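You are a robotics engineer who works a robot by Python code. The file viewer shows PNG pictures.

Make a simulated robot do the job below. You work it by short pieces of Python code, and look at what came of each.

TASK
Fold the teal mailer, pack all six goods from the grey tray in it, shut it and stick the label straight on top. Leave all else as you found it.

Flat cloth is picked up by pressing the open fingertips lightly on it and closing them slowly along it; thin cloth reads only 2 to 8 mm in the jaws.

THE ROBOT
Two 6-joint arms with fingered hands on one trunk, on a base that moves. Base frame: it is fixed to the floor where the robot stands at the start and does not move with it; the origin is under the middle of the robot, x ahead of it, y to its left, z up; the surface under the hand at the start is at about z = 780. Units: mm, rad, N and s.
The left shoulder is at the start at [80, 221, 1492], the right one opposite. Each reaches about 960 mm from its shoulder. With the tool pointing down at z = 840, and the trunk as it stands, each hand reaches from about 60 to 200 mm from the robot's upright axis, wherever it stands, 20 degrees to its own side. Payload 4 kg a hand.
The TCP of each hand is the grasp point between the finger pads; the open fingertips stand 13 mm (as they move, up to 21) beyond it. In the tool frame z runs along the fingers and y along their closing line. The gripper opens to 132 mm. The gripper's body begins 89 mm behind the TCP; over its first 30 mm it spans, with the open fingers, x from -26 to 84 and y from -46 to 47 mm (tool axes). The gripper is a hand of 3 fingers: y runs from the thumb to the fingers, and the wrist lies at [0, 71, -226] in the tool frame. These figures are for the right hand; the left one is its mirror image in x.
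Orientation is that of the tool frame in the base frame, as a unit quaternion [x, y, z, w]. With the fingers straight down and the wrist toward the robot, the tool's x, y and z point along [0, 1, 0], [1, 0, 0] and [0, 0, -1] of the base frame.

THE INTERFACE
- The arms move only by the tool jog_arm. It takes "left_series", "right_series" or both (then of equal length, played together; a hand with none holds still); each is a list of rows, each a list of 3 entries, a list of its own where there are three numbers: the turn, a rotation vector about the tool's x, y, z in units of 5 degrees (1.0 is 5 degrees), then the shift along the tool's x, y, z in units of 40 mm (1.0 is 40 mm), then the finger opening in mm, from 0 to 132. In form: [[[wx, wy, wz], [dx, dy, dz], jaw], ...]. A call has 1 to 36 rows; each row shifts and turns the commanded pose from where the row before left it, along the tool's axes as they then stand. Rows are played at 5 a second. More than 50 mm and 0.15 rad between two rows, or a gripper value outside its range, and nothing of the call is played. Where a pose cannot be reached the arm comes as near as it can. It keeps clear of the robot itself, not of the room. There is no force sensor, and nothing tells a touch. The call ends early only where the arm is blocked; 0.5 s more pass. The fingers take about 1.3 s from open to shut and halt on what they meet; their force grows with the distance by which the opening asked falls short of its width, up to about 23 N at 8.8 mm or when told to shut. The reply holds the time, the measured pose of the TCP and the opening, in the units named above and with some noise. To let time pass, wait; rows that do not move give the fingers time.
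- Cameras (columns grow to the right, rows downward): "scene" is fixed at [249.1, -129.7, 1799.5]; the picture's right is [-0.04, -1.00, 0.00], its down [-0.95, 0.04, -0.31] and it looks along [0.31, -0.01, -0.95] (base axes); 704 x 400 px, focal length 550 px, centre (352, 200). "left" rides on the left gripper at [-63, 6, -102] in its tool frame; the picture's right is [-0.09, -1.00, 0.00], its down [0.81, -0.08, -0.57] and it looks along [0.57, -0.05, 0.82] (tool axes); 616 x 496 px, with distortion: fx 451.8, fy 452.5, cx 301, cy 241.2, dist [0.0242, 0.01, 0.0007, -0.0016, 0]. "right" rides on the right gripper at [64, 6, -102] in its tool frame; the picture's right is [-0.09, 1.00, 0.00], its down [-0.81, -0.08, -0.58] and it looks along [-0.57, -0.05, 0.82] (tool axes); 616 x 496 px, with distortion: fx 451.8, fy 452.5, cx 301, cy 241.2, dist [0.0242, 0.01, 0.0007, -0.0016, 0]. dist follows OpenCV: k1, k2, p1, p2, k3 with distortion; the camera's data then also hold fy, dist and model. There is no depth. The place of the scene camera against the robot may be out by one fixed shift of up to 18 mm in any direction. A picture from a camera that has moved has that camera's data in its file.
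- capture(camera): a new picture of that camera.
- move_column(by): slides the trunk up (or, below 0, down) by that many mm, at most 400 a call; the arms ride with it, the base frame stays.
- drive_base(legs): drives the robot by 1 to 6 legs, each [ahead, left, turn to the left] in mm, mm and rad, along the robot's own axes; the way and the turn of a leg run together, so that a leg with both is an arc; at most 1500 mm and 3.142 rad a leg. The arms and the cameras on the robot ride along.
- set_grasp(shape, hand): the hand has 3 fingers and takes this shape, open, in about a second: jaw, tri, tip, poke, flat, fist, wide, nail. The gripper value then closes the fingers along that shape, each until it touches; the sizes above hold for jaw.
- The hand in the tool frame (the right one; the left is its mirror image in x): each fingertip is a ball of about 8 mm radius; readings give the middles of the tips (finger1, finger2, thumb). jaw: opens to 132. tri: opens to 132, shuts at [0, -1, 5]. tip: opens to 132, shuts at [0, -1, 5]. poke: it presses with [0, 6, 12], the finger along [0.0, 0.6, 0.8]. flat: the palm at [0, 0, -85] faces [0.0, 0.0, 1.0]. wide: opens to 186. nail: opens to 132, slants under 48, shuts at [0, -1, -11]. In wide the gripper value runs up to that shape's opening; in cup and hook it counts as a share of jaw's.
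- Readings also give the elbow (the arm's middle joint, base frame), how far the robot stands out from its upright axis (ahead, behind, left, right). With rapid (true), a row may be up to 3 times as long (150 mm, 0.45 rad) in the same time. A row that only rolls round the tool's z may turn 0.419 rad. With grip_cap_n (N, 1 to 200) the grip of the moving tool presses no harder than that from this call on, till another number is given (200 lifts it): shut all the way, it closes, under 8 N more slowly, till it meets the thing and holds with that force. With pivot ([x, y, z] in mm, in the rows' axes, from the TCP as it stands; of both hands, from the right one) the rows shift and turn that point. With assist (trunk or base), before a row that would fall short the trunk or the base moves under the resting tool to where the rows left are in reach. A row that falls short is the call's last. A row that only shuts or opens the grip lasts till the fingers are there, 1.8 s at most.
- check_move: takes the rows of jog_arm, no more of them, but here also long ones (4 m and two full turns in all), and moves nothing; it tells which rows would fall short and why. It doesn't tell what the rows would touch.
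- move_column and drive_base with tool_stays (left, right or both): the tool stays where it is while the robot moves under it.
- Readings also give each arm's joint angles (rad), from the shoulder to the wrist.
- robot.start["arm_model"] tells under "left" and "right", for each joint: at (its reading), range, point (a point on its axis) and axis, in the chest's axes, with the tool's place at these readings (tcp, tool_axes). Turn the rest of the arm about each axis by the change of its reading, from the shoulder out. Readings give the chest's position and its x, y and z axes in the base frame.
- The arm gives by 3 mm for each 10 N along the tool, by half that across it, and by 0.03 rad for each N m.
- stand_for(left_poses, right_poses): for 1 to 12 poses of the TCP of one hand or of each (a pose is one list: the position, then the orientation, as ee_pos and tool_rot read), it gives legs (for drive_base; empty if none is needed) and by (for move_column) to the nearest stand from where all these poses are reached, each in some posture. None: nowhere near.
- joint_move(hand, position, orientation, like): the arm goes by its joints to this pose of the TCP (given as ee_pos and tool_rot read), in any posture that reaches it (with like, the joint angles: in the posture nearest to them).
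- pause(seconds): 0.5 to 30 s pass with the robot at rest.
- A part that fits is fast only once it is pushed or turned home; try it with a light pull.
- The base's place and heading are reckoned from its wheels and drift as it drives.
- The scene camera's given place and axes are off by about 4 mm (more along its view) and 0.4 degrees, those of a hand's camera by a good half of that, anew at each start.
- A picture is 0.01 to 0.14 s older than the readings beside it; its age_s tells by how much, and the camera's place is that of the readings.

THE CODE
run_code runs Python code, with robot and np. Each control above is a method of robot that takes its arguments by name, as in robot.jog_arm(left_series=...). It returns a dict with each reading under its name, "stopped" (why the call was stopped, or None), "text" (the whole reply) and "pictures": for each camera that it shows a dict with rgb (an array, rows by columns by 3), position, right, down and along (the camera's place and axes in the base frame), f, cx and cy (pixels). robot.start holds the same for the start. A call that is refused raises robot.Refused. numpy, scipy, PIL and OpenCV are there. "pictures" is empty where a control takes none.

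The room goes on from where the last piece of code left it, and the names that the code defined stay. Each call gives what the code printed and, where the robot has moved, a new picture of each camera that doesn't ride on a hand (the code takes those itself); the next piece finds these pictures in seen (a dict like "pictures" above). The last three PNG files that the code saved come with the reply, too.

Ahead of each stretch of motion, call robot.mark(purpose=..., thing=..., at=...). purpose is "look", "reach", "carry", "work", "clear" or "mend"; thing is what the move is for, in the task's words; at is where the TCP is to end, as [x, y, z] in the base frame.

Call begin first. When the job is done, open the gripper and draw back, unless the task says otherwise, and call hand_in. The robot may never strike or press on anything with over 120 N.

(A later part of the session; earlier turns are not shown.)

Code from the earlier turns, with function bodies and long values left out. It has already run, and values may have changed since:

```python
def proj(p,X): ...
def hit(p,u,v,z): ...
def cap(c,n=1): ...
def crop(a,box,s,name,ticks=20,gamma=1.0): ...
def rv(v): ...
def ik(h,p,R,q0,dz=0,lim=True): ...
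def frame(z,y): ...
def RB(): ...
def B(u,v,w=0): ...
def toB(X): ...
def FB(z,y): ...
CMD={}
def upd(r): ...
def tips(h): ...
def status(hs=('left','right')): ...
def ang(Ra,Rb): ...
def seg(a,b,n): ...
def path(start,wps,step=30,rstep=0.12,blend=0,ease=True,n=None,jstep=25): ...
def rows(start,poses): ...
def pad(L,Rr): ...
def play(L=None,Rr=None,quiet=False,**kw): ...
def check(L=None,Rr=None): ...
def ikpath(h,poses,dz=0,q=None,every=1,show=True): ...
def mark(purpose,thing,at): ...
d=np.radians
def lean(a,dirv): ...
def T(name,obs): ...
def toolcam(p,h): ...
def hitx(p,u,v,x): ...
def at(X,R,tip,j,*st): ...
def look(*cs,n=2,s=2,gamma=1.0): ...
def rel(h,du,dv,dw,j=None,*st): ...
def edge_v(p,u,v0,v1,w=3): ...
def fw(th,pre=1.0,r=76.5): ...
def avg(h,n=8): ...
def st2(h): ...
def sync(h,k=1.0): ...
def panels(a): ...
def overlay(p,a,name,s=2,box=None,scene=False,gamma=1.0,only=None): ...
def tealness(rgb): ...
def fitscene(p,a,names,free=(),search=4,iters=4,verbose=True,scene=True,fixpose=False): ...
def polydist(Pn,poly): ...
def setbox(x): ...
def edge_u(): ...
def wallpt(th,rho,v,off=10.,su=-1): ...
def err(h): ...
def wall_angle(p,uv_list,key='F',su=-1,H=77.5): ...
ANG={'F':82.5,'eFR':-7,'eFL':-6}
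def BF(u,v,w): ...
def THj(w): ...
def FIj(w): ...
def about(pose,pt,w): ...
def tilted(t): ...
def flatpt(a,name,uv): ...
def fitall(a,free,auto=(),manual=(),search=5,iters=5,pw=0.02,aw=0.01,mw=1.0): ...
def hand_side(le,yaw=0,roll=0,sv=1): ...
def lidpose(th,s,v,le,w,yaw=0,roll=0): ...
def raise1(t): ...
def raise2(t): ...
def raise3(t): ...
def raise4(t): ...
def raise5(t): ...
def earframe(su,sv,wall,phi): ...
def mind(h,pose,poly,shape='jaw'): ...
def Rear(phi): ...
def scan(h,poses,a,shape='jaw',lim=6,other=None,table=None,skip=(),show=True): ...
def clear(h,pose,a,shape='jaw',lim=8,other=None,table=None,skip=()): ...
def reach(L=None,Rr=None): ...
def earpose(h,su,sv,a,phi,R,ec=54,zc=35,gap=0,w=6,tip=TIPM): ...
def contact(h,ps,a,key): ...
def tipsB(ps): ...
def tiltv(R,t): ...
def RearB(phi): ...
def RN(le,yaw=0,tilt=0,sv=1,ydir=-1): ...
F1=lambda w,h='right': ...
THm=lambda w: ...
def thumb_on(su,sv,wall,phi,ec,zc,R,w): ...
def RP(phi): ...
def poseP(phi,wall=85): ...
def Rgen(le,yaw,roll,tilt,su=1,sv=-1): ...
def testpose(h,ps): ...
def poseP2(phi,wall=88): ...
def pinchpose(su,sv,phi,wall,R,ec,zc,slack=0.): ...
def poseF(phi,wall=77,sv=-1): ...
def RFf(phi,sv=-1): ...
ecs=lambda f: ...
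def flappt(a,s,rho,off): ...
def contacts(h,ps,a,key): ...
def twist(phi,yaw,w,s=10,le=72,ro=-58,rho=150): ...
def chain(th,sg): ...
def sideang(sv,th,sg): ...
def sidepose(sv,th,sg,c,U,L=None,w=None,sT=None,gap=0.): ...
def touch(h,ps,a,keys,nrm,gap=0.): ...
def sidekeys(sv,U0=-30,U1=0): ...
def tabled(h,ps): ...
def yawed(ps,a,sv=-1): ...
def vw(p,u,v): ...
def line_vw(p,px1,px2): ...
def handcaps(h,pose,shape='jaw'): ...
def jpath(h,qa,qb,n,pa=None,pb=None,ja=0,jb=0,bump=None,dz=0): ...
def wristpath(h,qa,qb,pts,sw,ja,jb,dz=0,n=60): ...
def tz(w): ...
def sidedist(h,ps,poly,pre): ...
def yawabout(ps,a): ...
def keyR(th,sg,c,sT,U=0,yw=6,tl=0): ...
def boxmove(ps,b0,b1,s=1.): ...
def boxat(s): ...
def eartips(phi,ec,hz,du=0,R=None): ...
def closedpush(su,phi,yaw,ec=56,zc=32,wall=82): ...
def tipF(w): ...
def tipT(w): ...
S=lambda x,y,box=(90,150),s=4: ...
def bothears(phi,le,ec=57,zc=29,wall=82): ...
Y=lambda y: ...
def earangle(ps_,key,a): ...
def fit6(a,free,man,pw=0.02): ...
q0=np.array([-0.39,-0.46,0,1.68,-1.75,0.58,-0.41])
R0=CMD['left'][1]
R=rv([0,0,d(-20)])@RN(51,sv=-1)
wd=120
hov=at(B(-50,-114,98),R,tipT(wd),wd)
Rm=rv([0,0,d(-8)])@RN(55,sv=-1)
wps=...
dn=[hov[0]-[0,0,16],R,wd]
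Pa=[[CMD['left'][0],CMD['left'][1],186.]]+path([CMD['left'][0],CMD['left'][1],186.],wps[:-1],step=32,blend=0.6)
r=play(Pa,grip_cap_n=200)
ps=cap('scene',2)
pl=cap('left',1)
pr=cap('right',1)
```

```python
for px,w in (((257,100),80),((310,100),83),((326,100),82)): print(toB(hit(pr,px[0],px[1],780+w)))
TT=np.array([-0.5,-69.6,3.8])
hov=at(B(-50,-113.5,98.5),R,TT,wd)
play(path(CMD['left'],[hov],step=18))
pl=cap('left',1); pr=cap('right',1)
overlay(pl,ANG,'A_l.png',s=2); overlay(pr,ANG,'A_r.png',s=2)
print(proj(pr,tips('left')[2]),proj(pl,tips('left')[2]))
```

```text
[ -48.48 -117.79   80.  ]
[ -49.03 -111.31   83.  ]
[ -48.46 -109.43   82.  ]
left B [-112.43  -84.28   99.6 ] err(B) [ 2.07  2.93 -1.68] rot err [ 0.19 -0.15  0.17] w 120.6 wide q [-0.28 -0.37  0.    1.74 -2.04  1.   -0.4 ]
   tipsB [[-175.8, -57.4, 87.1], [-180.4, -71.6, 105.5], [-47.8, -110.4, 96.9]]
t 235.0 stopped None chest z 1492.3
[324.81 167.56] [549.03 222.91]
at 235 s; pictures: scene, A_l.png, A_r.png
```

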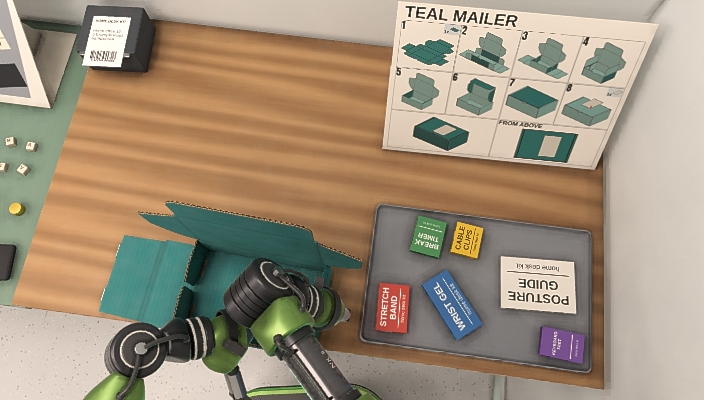

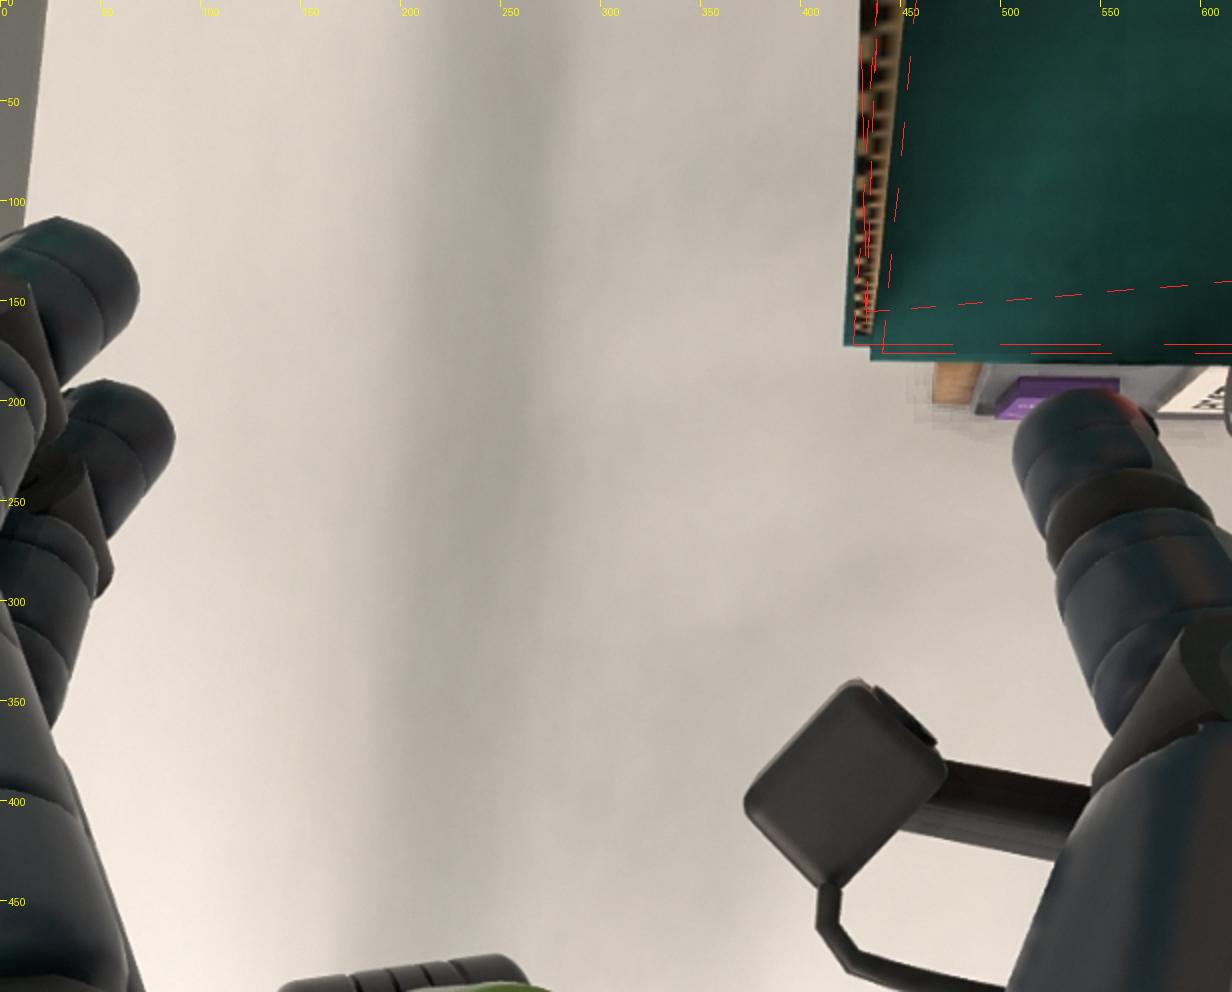

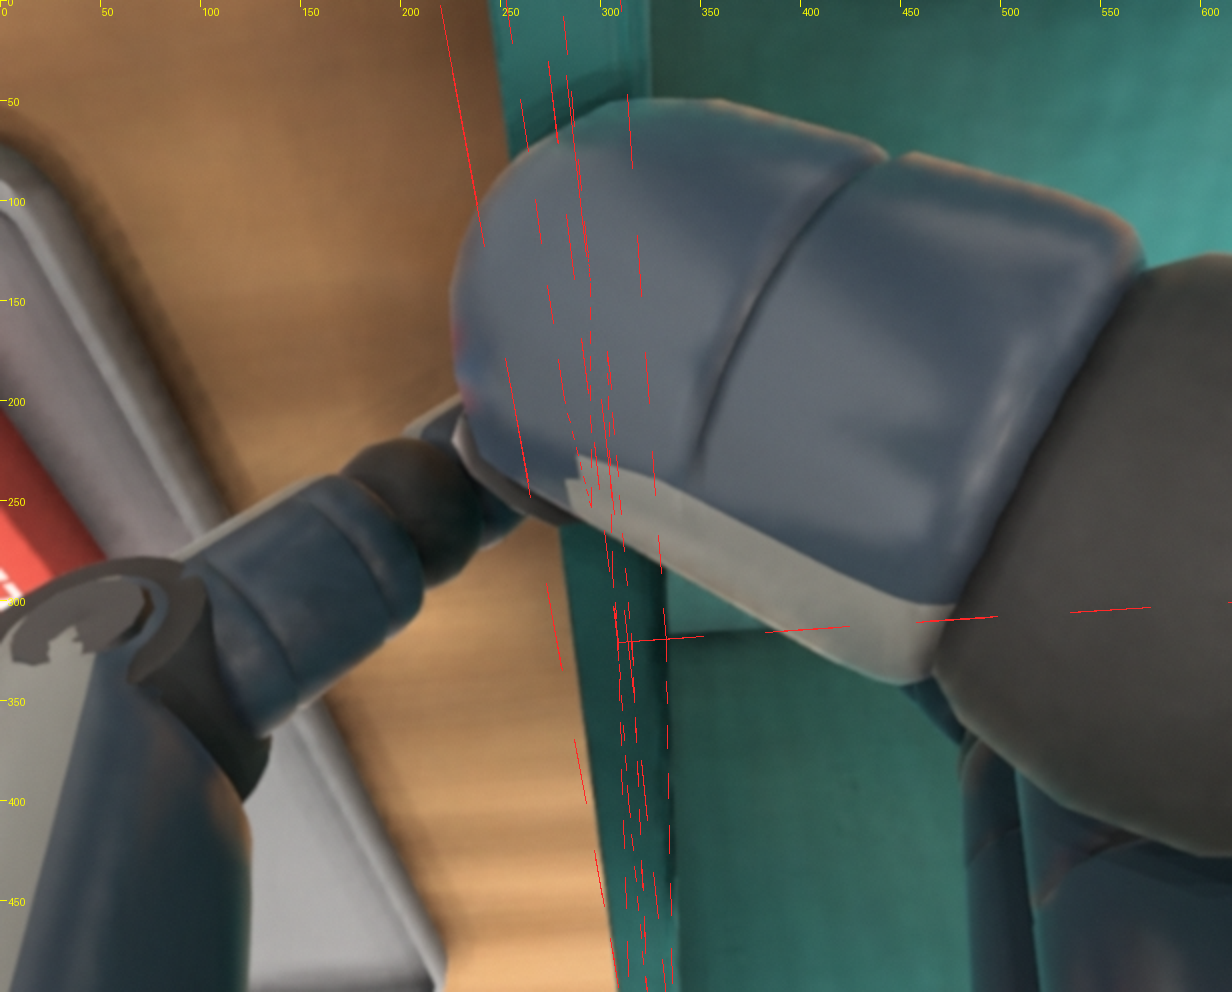

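```python
mark('work','teal mailer right wall top',rel('left',0,-3,-11)[0])
play([rel('left',0,-2,-2),rel('left',0,-2.5,-5),rel('left',0,-3,-8),rel('left',0,-3,-11),rel('left',0,-3,-11)]); status(['right'])
pl=cap('left',1); pr=cap('right',1)
crop(pl,(400,100,616,260),5,'A_l.png',ticks=10); overlay(pr,ANG,'A_r.png',s=2)
```

```text
left B [-112.71  -91.41   91.  ] err(B) [ 1.79 -1.19  0.72] rot err [-0.31 -1.13 -0.1 ] w 120.5 wide q [-0.29 -0.37  0.    1.71 -2.01  0.97 -0.45]
   tipsB [[-175.8, -64.3, 77.2], [-180.7, -78.4, 95.7], [-48.2, -117.8, 89.6]]
t 236.3 stopped None chest z 1492.5
right B [  -0.47 -118.01   37.  ] err(B) [-0.47 -2.01  1.  ] rot err [ 0.24 -0.32  0.13] w 13.9 jaw q [-0.63 -0.05  0.    1.51 -0.52 -1.94 -0.78]
   tipsB [[-12.1, -105.2, 32.9], [11.8, -104.7, 34.0], [-0.3, -127.9, 35.4]]
t 236.3 stopped None chest z 1492.5
at 236 s; pictures: scene, A_l.png, A_r.png
```

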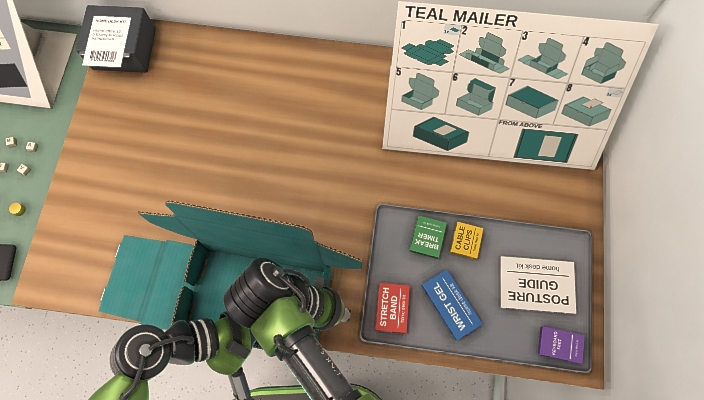

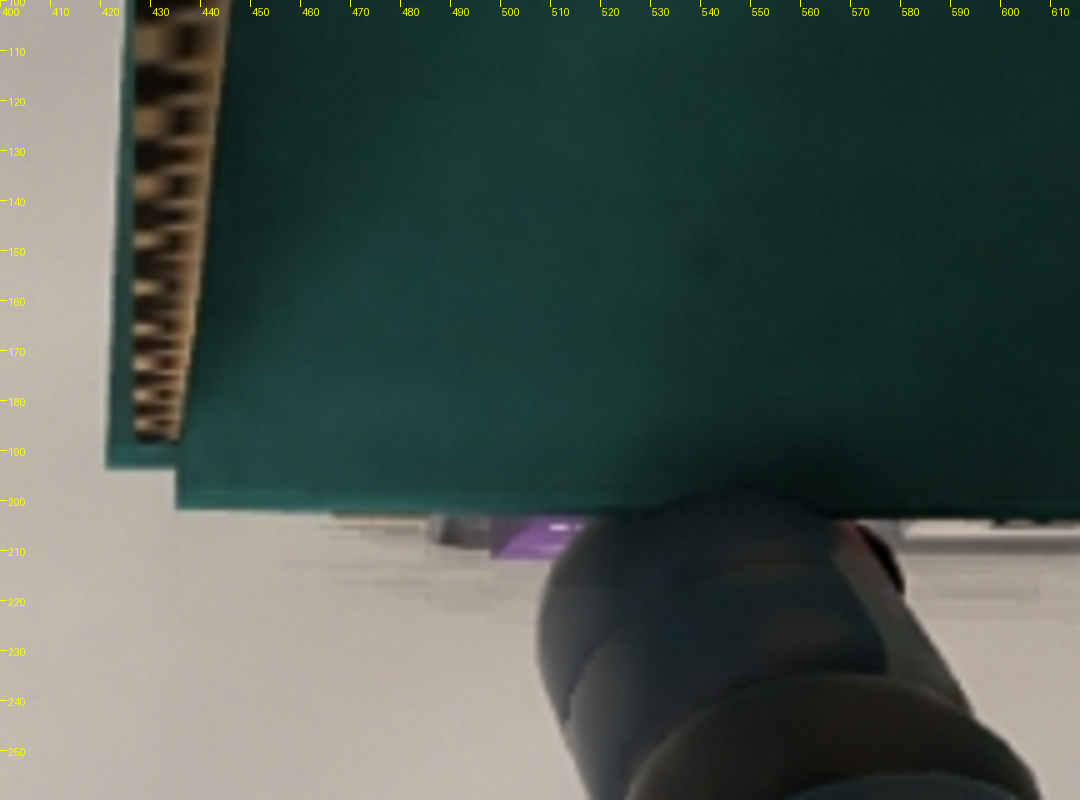

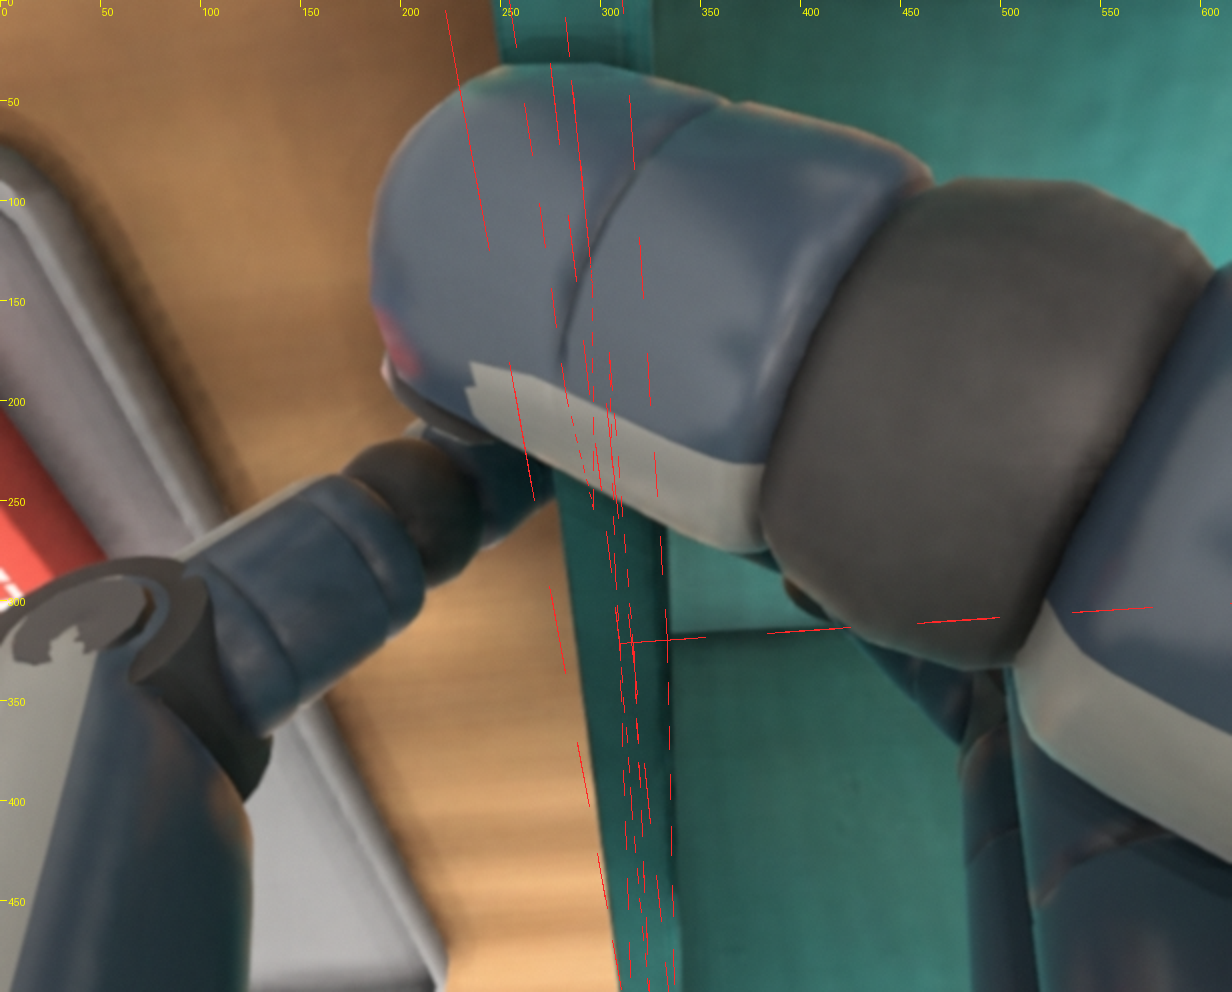

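```python
play([rel('left',0,2,-1),rel('left',0,3,-3),rel('left',0,3.5,-5),rel('left',0,3.5,-5)]); status(['right'])
pl=cap('left',1); pr=cap('right',1)
crop(pl,(400,100,616,260),5,'A_l.png',ticks=10); overlay(pr,ANG,'A_r.png',s=2)
```

```text
left B [-112.32  -88.05   89.7 ] err(B) [ 2.18 -1.33  4.42] rot err [-0.68 -1.78 -0.59] w 120.6 wide q [-0.28 -0.37  0.    1.69 -1.98  0.98 -0.49]
   tipsB [[-175.0, -60.5, 75.0], [-180.2, -74.4, 93.5], [-48.5, -115.8, 89.8]]
t 237.3 stopped None chest z 1491.3
right B [  -0.62 -118.25   37.4 ] err(B) [-0.62 -2.25  1.4 ] rot err [ 0.36 -0.42  0.14] w 10.6 jaw q [-0.63 -0.05  0.    1.51 -0.52 -1.94 -0.78]
   tipsB [[-13.0, -105.1, 31.9], [12.1, -105.6, 34.4], [-0.1, -127.6, 35.5]]
t 237.3 stopped None chest z 1491.3
at 237 s; pictures: scene, A_l.png, A_r.png
```

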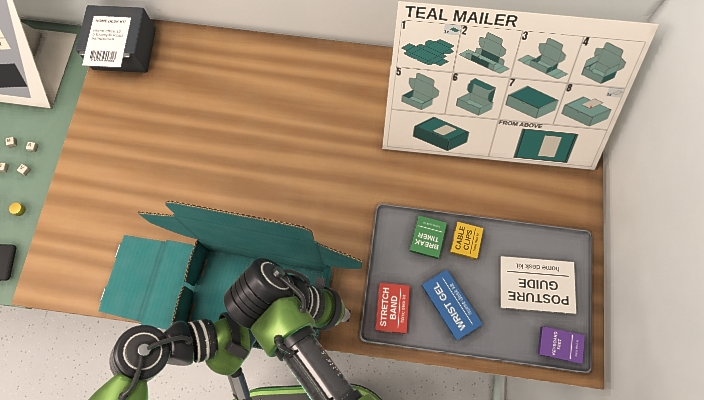

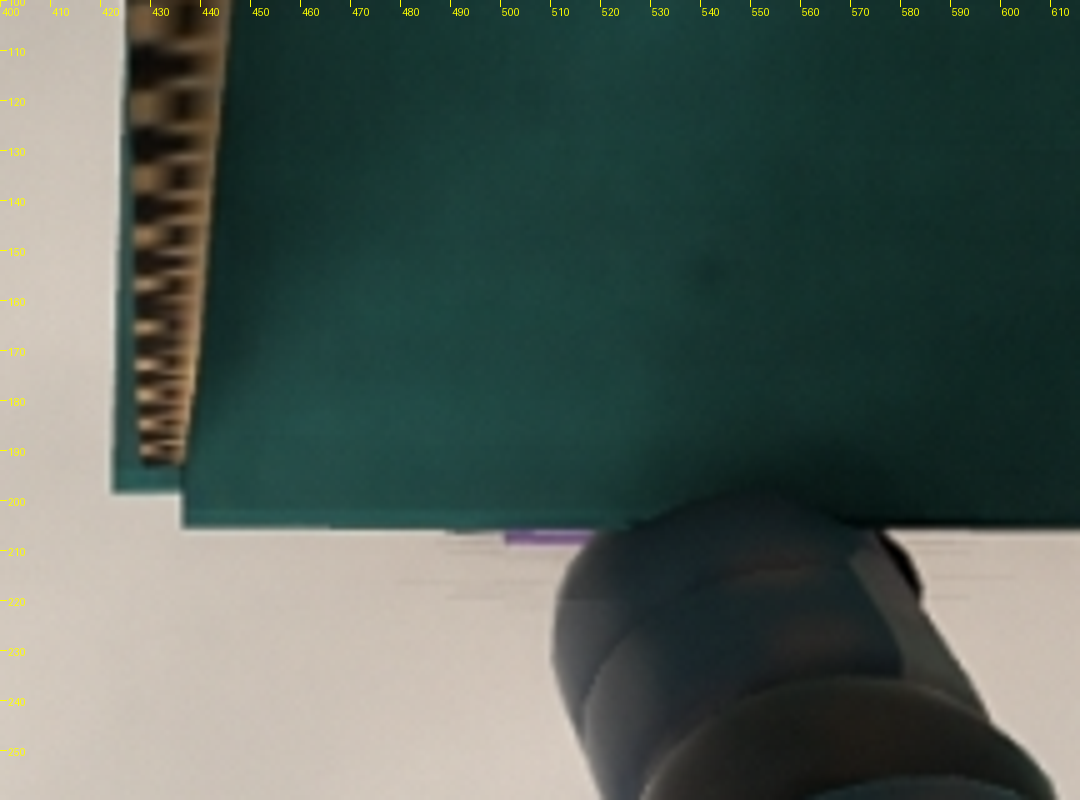

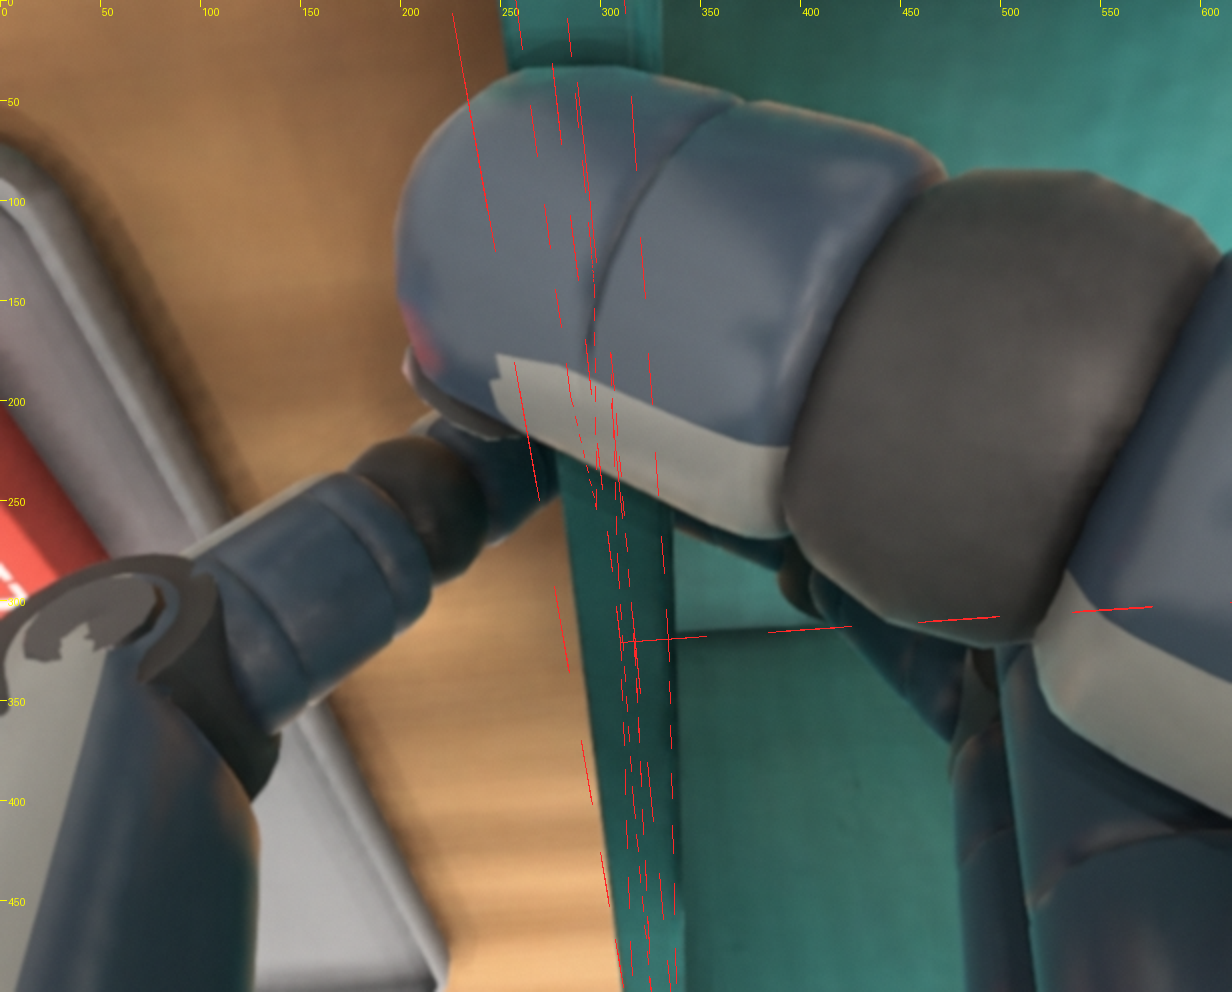

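```python
c=CMD['right']; mark('work','teal mailer right inner wall',c[0])
r=play(None,[[c[0],c[1],0.]]*2,grip_cap_n=3.5,quiet=True); status()
pl=cap('left',1); pr=cap('right',1)
crop(pl,(400,100,616,260),5,'A_l.png',ticks=10); overlay(pr,ANG,'A_r.png',s=2)
```

```text
left B [-112.02  -87.57   89.5 ] err(B) [ 2.48 -0.86  4.22] rot err [-0.76 -1.85 -0.55] w 121.2 wide q [-0.28 -0.37  0.    1.69 -1.98  0.98 -0.49]
   tipsB [[-174.7, -60.1, 74.7], [-179.9, -74.0, 93.2], [-48.1, -115.3, 89.7]]
right B [  -0.69 -117.95   37.5 ] err(B) [-0.69 -1.95  1.5 ] rot err [ 0.14 -0.44  0.13] w 11.6 jaw q [-0.63 -0.05  0.    1.51 -0.52 -1.94 -0.78]
   tipsB [[-13.1, -104.9, 32.0], [11.3, -104.4, 33.5], [-0.0, -127.8, 35.0]]
t 238.3 stopped None chest z 1491.2
at 238 s; pictures: scene, A_l.png, A_r.png
```

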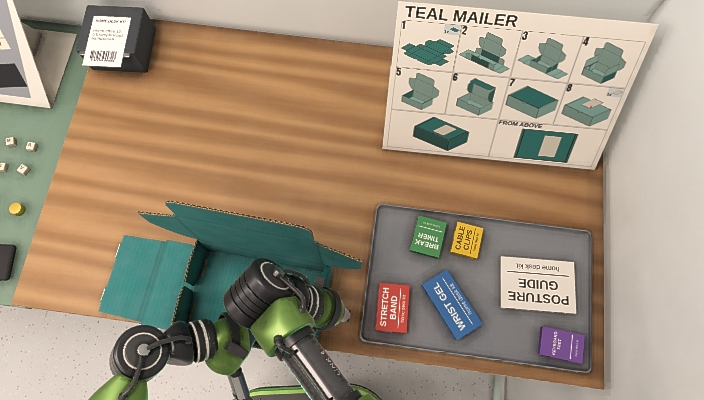

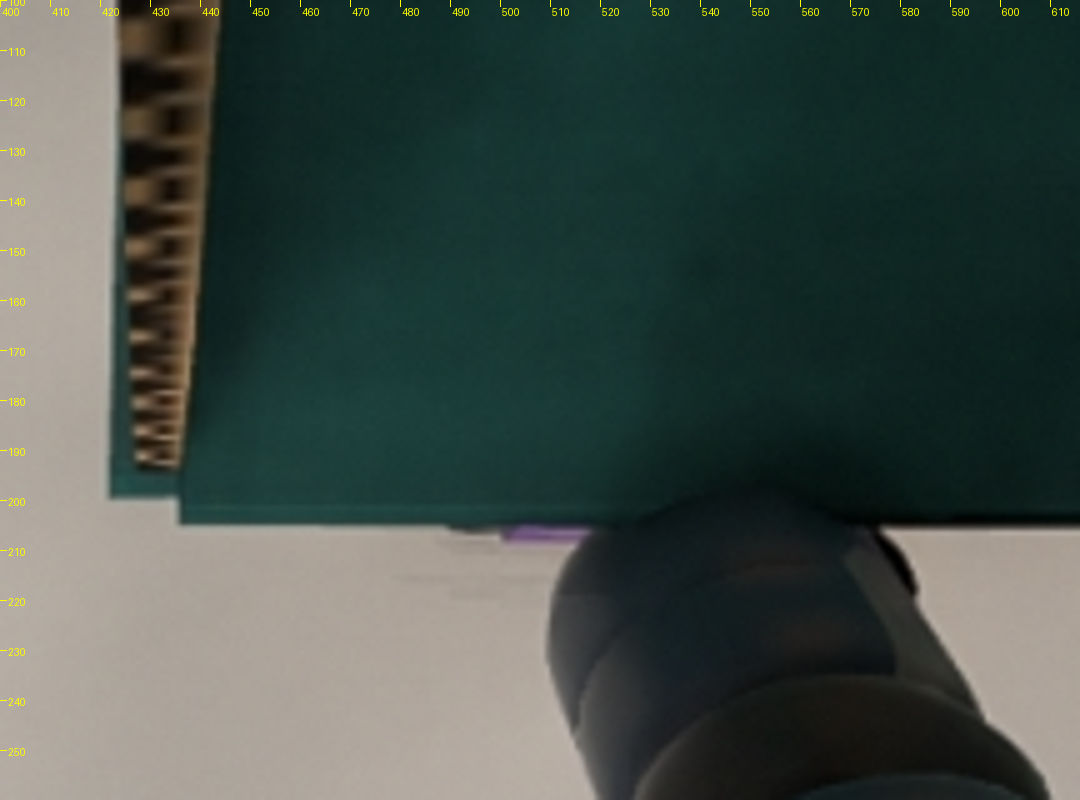

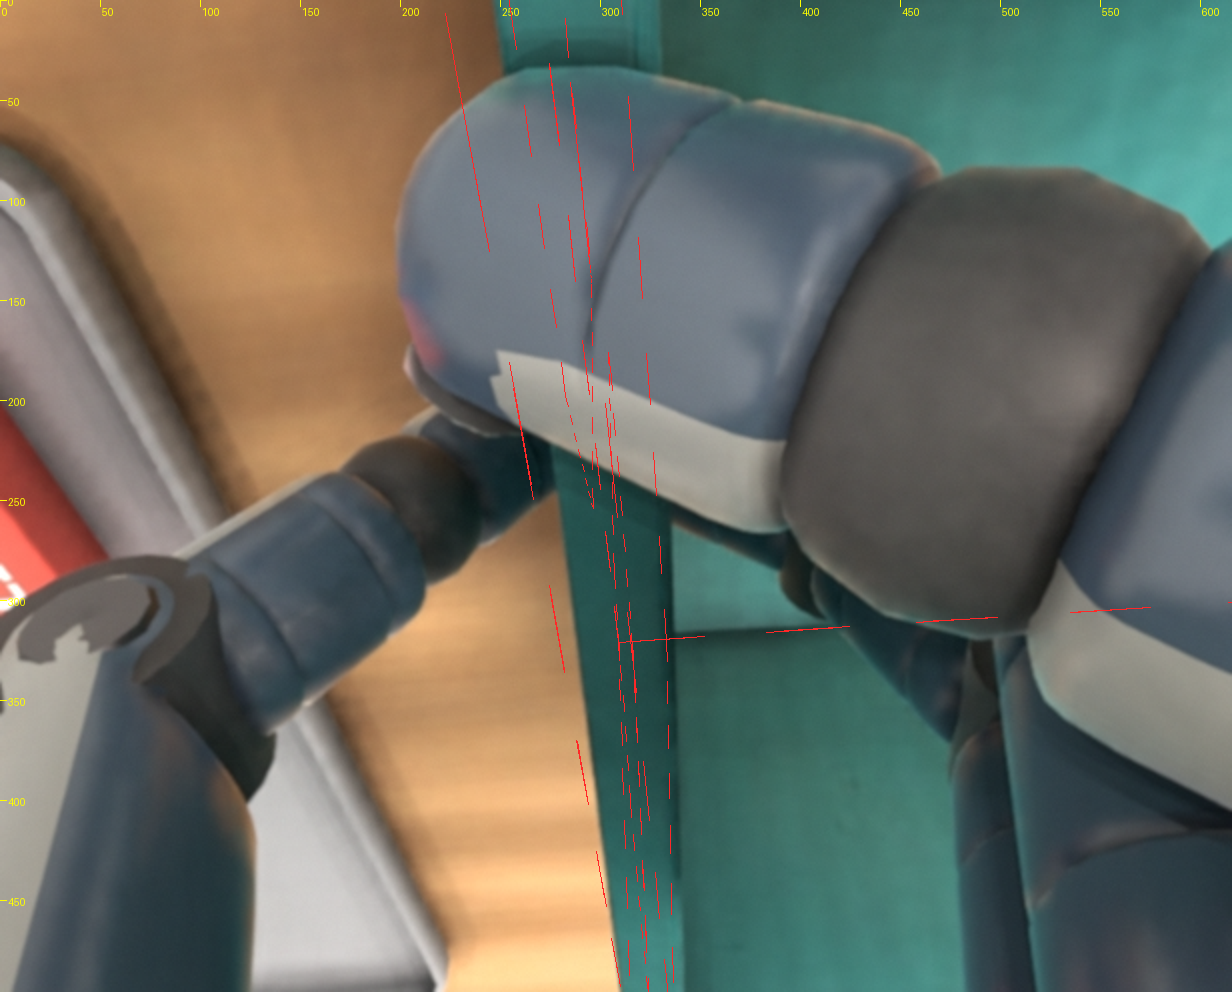

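```python
mark('work','teal mailer right wall top',rel('left',0,4.5,-1)[0])
play([rel('left',0,0,4),rel('left',0,2,6.5),rel('left',0,4.5,6),rel('left',0,4.5,3),rel('left',0,4.5,0),rel('left',0,4.5,-1.5),rel('left',0,4.5,-1.5)]); status(['right'])
pl=cap('left',1); pr=cap('right',1)
crop(pl,(400,100,616,260),5,'A_l.png',ticks=10); overlay(pr,ANG,'A_r.png',s=2)
```

```text
left B [-112.27  -83.12   89.5 ] err(B) [ 2.23 -0.91  5.72] rot err [-1.15 -2.27 -0.35] w 119.9 wide q [-0.26 -0.37  0.    1.69 -1.97  1.   -0.51]
   tipsB [[-174.9, -56.0, 74.1], [-180.3, -69.7, 92.6], [-48.9, -109.4, 89.9]]
t 239.9 stopped None chest z 1492.3
right B [  -0.33 -117.26   37.3 ] err(B) [-0.33 -1.26  1.3 ] rot err [ 0.26 -0.54  0.13] w 10.6 jaw q [-0.63 -0.05  0.    1.51 -0.52 -1.94 -0.78]
   tipsB [[-12.0, -103.3, 31.9], [11.7, -103.7, 33.4], [-0.0, -127.8, 34.3]]
t 239.9 stopped None chest z 1492.3
at 240 s; pictures: scene, A_l.png, A_r.png
```

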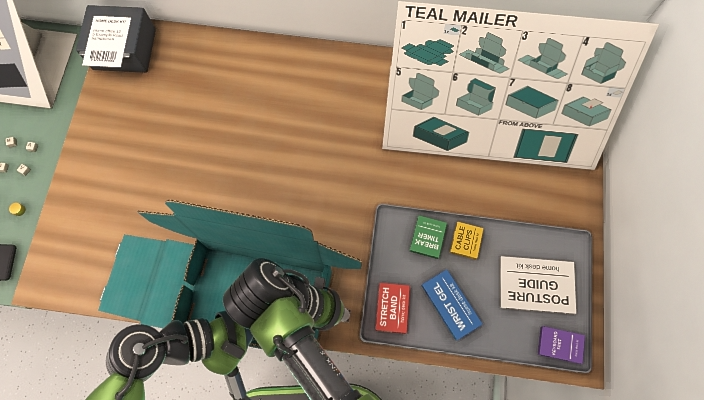

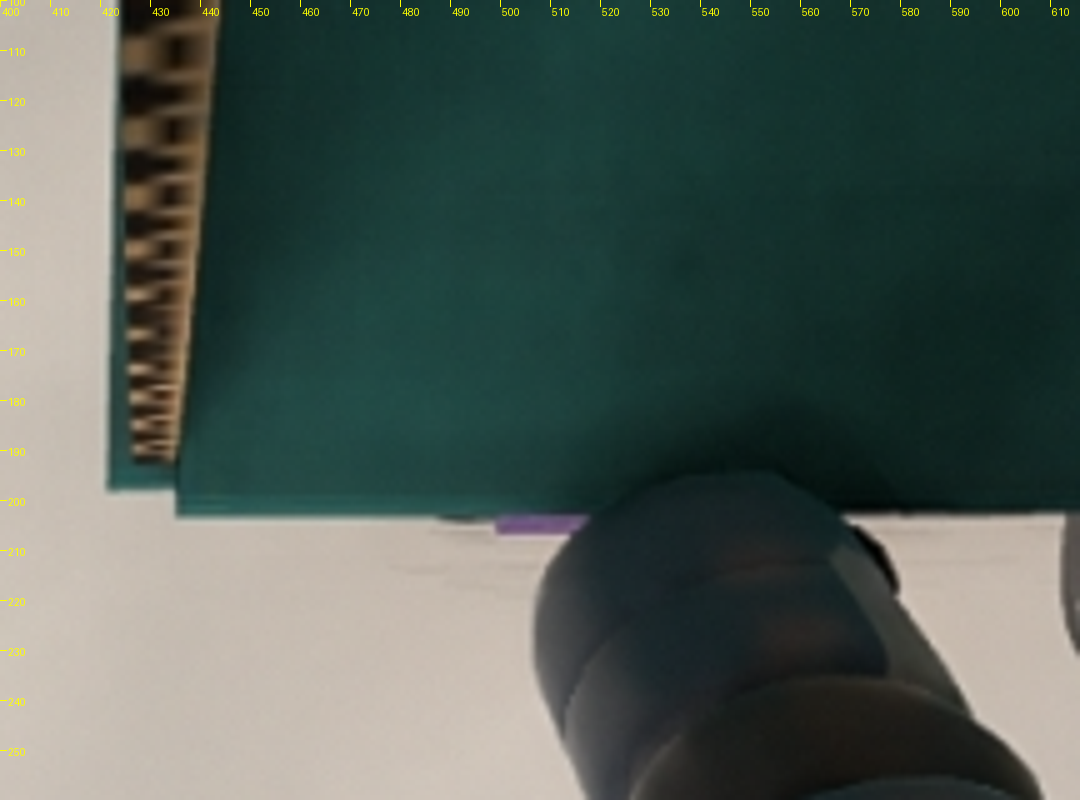

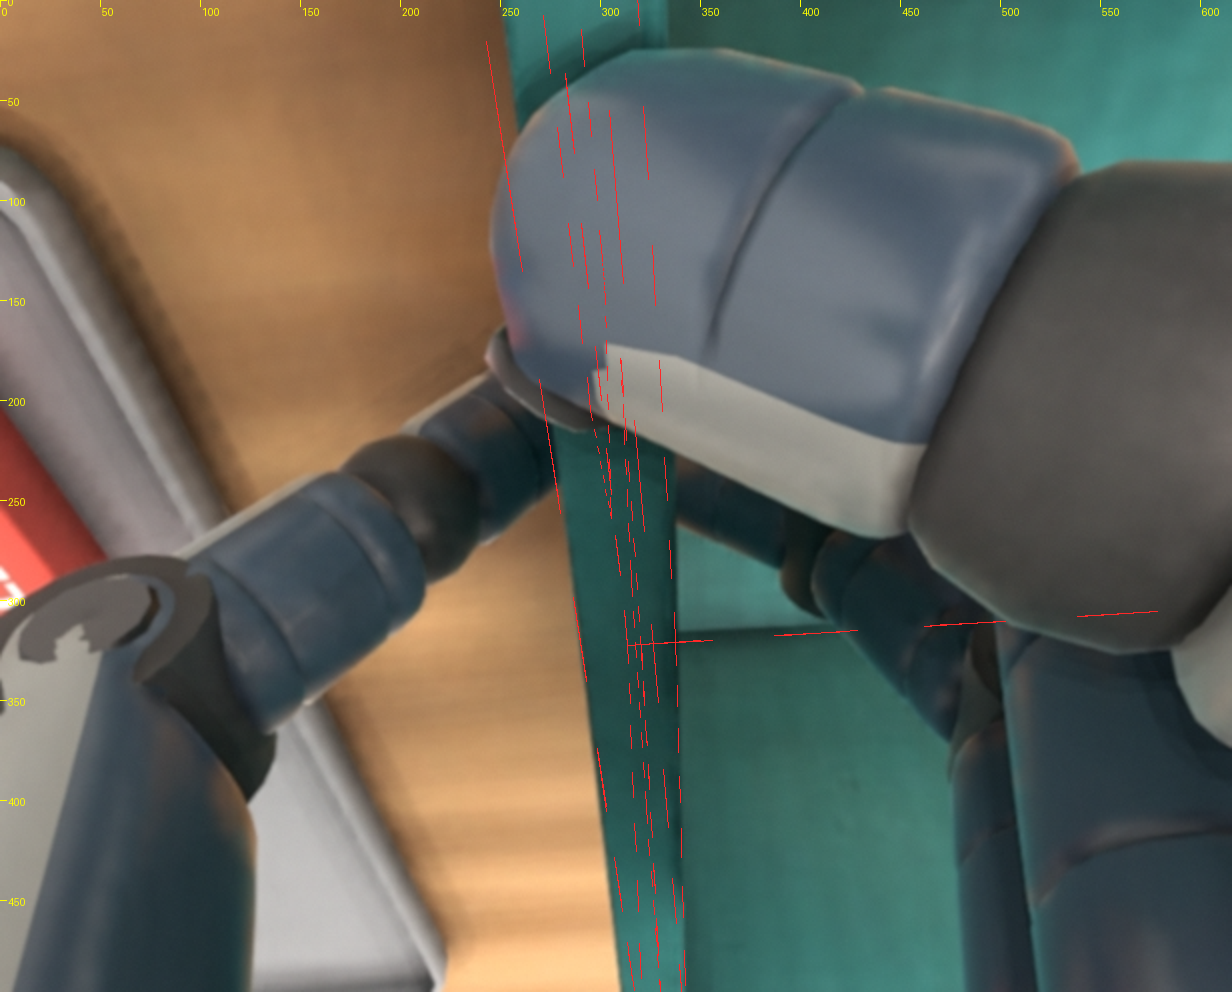

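```python
mark('clear','teal mailer right wall',rel('left',0,0,14)[0])
play([rel('left',0,0,4),rel('left',0,0,10),rel('left',0,0,14)],quiet=True)
pl0=cap('left',1)
r=play(None,[rel('right',0,0,0,18),rel('right',0,0,0,28),rel('right',0,0,0,28)],grip_cap_n=200,quiet=True); status()
pl=cap('left',1); pr=cap('right',1)
crop(pl0,(400,100,616,260),5,'A_s.png',ticks=10);crop(pl,(400,100,616,260),5,'A_l.png',ticks=10); overlay(pr,ANG,'A_r.png',s=2)
```

```text
left B [-113.42  -81.12   96.7 ] err(B) [ 1.08  1.09 -1.08] rot err [ 0.08 -0.1   0.06] w 120.1 wide q [-0.26 -0.37  0.    1.73 -2.04  1.01 -0.42]
   tipsB [[-176.8, -54.1, 84.2], [-181.3, -68.3, 102.7], [-49.2, -108.2, 94.9]]
right B [   0.2  -117.35   37.3 ] err(B) [ 0.2  -1.35  1.3 ] rot err [ 0.13 -0.44  0.24] w 29.5 jaw q [-0.63 -0.05  0.    1.52 -0.52 -1.94 -0.78]
   tipsB [[-11.8, -93.2, 31.6], [11.8, -93.8, 33.3], [0.8, -140.1, 33.4]]
t 243.1 stopped None chest z 1492.2
at 243 s; pictures: scene, A_s.png, A_l.png, A_r.png
```

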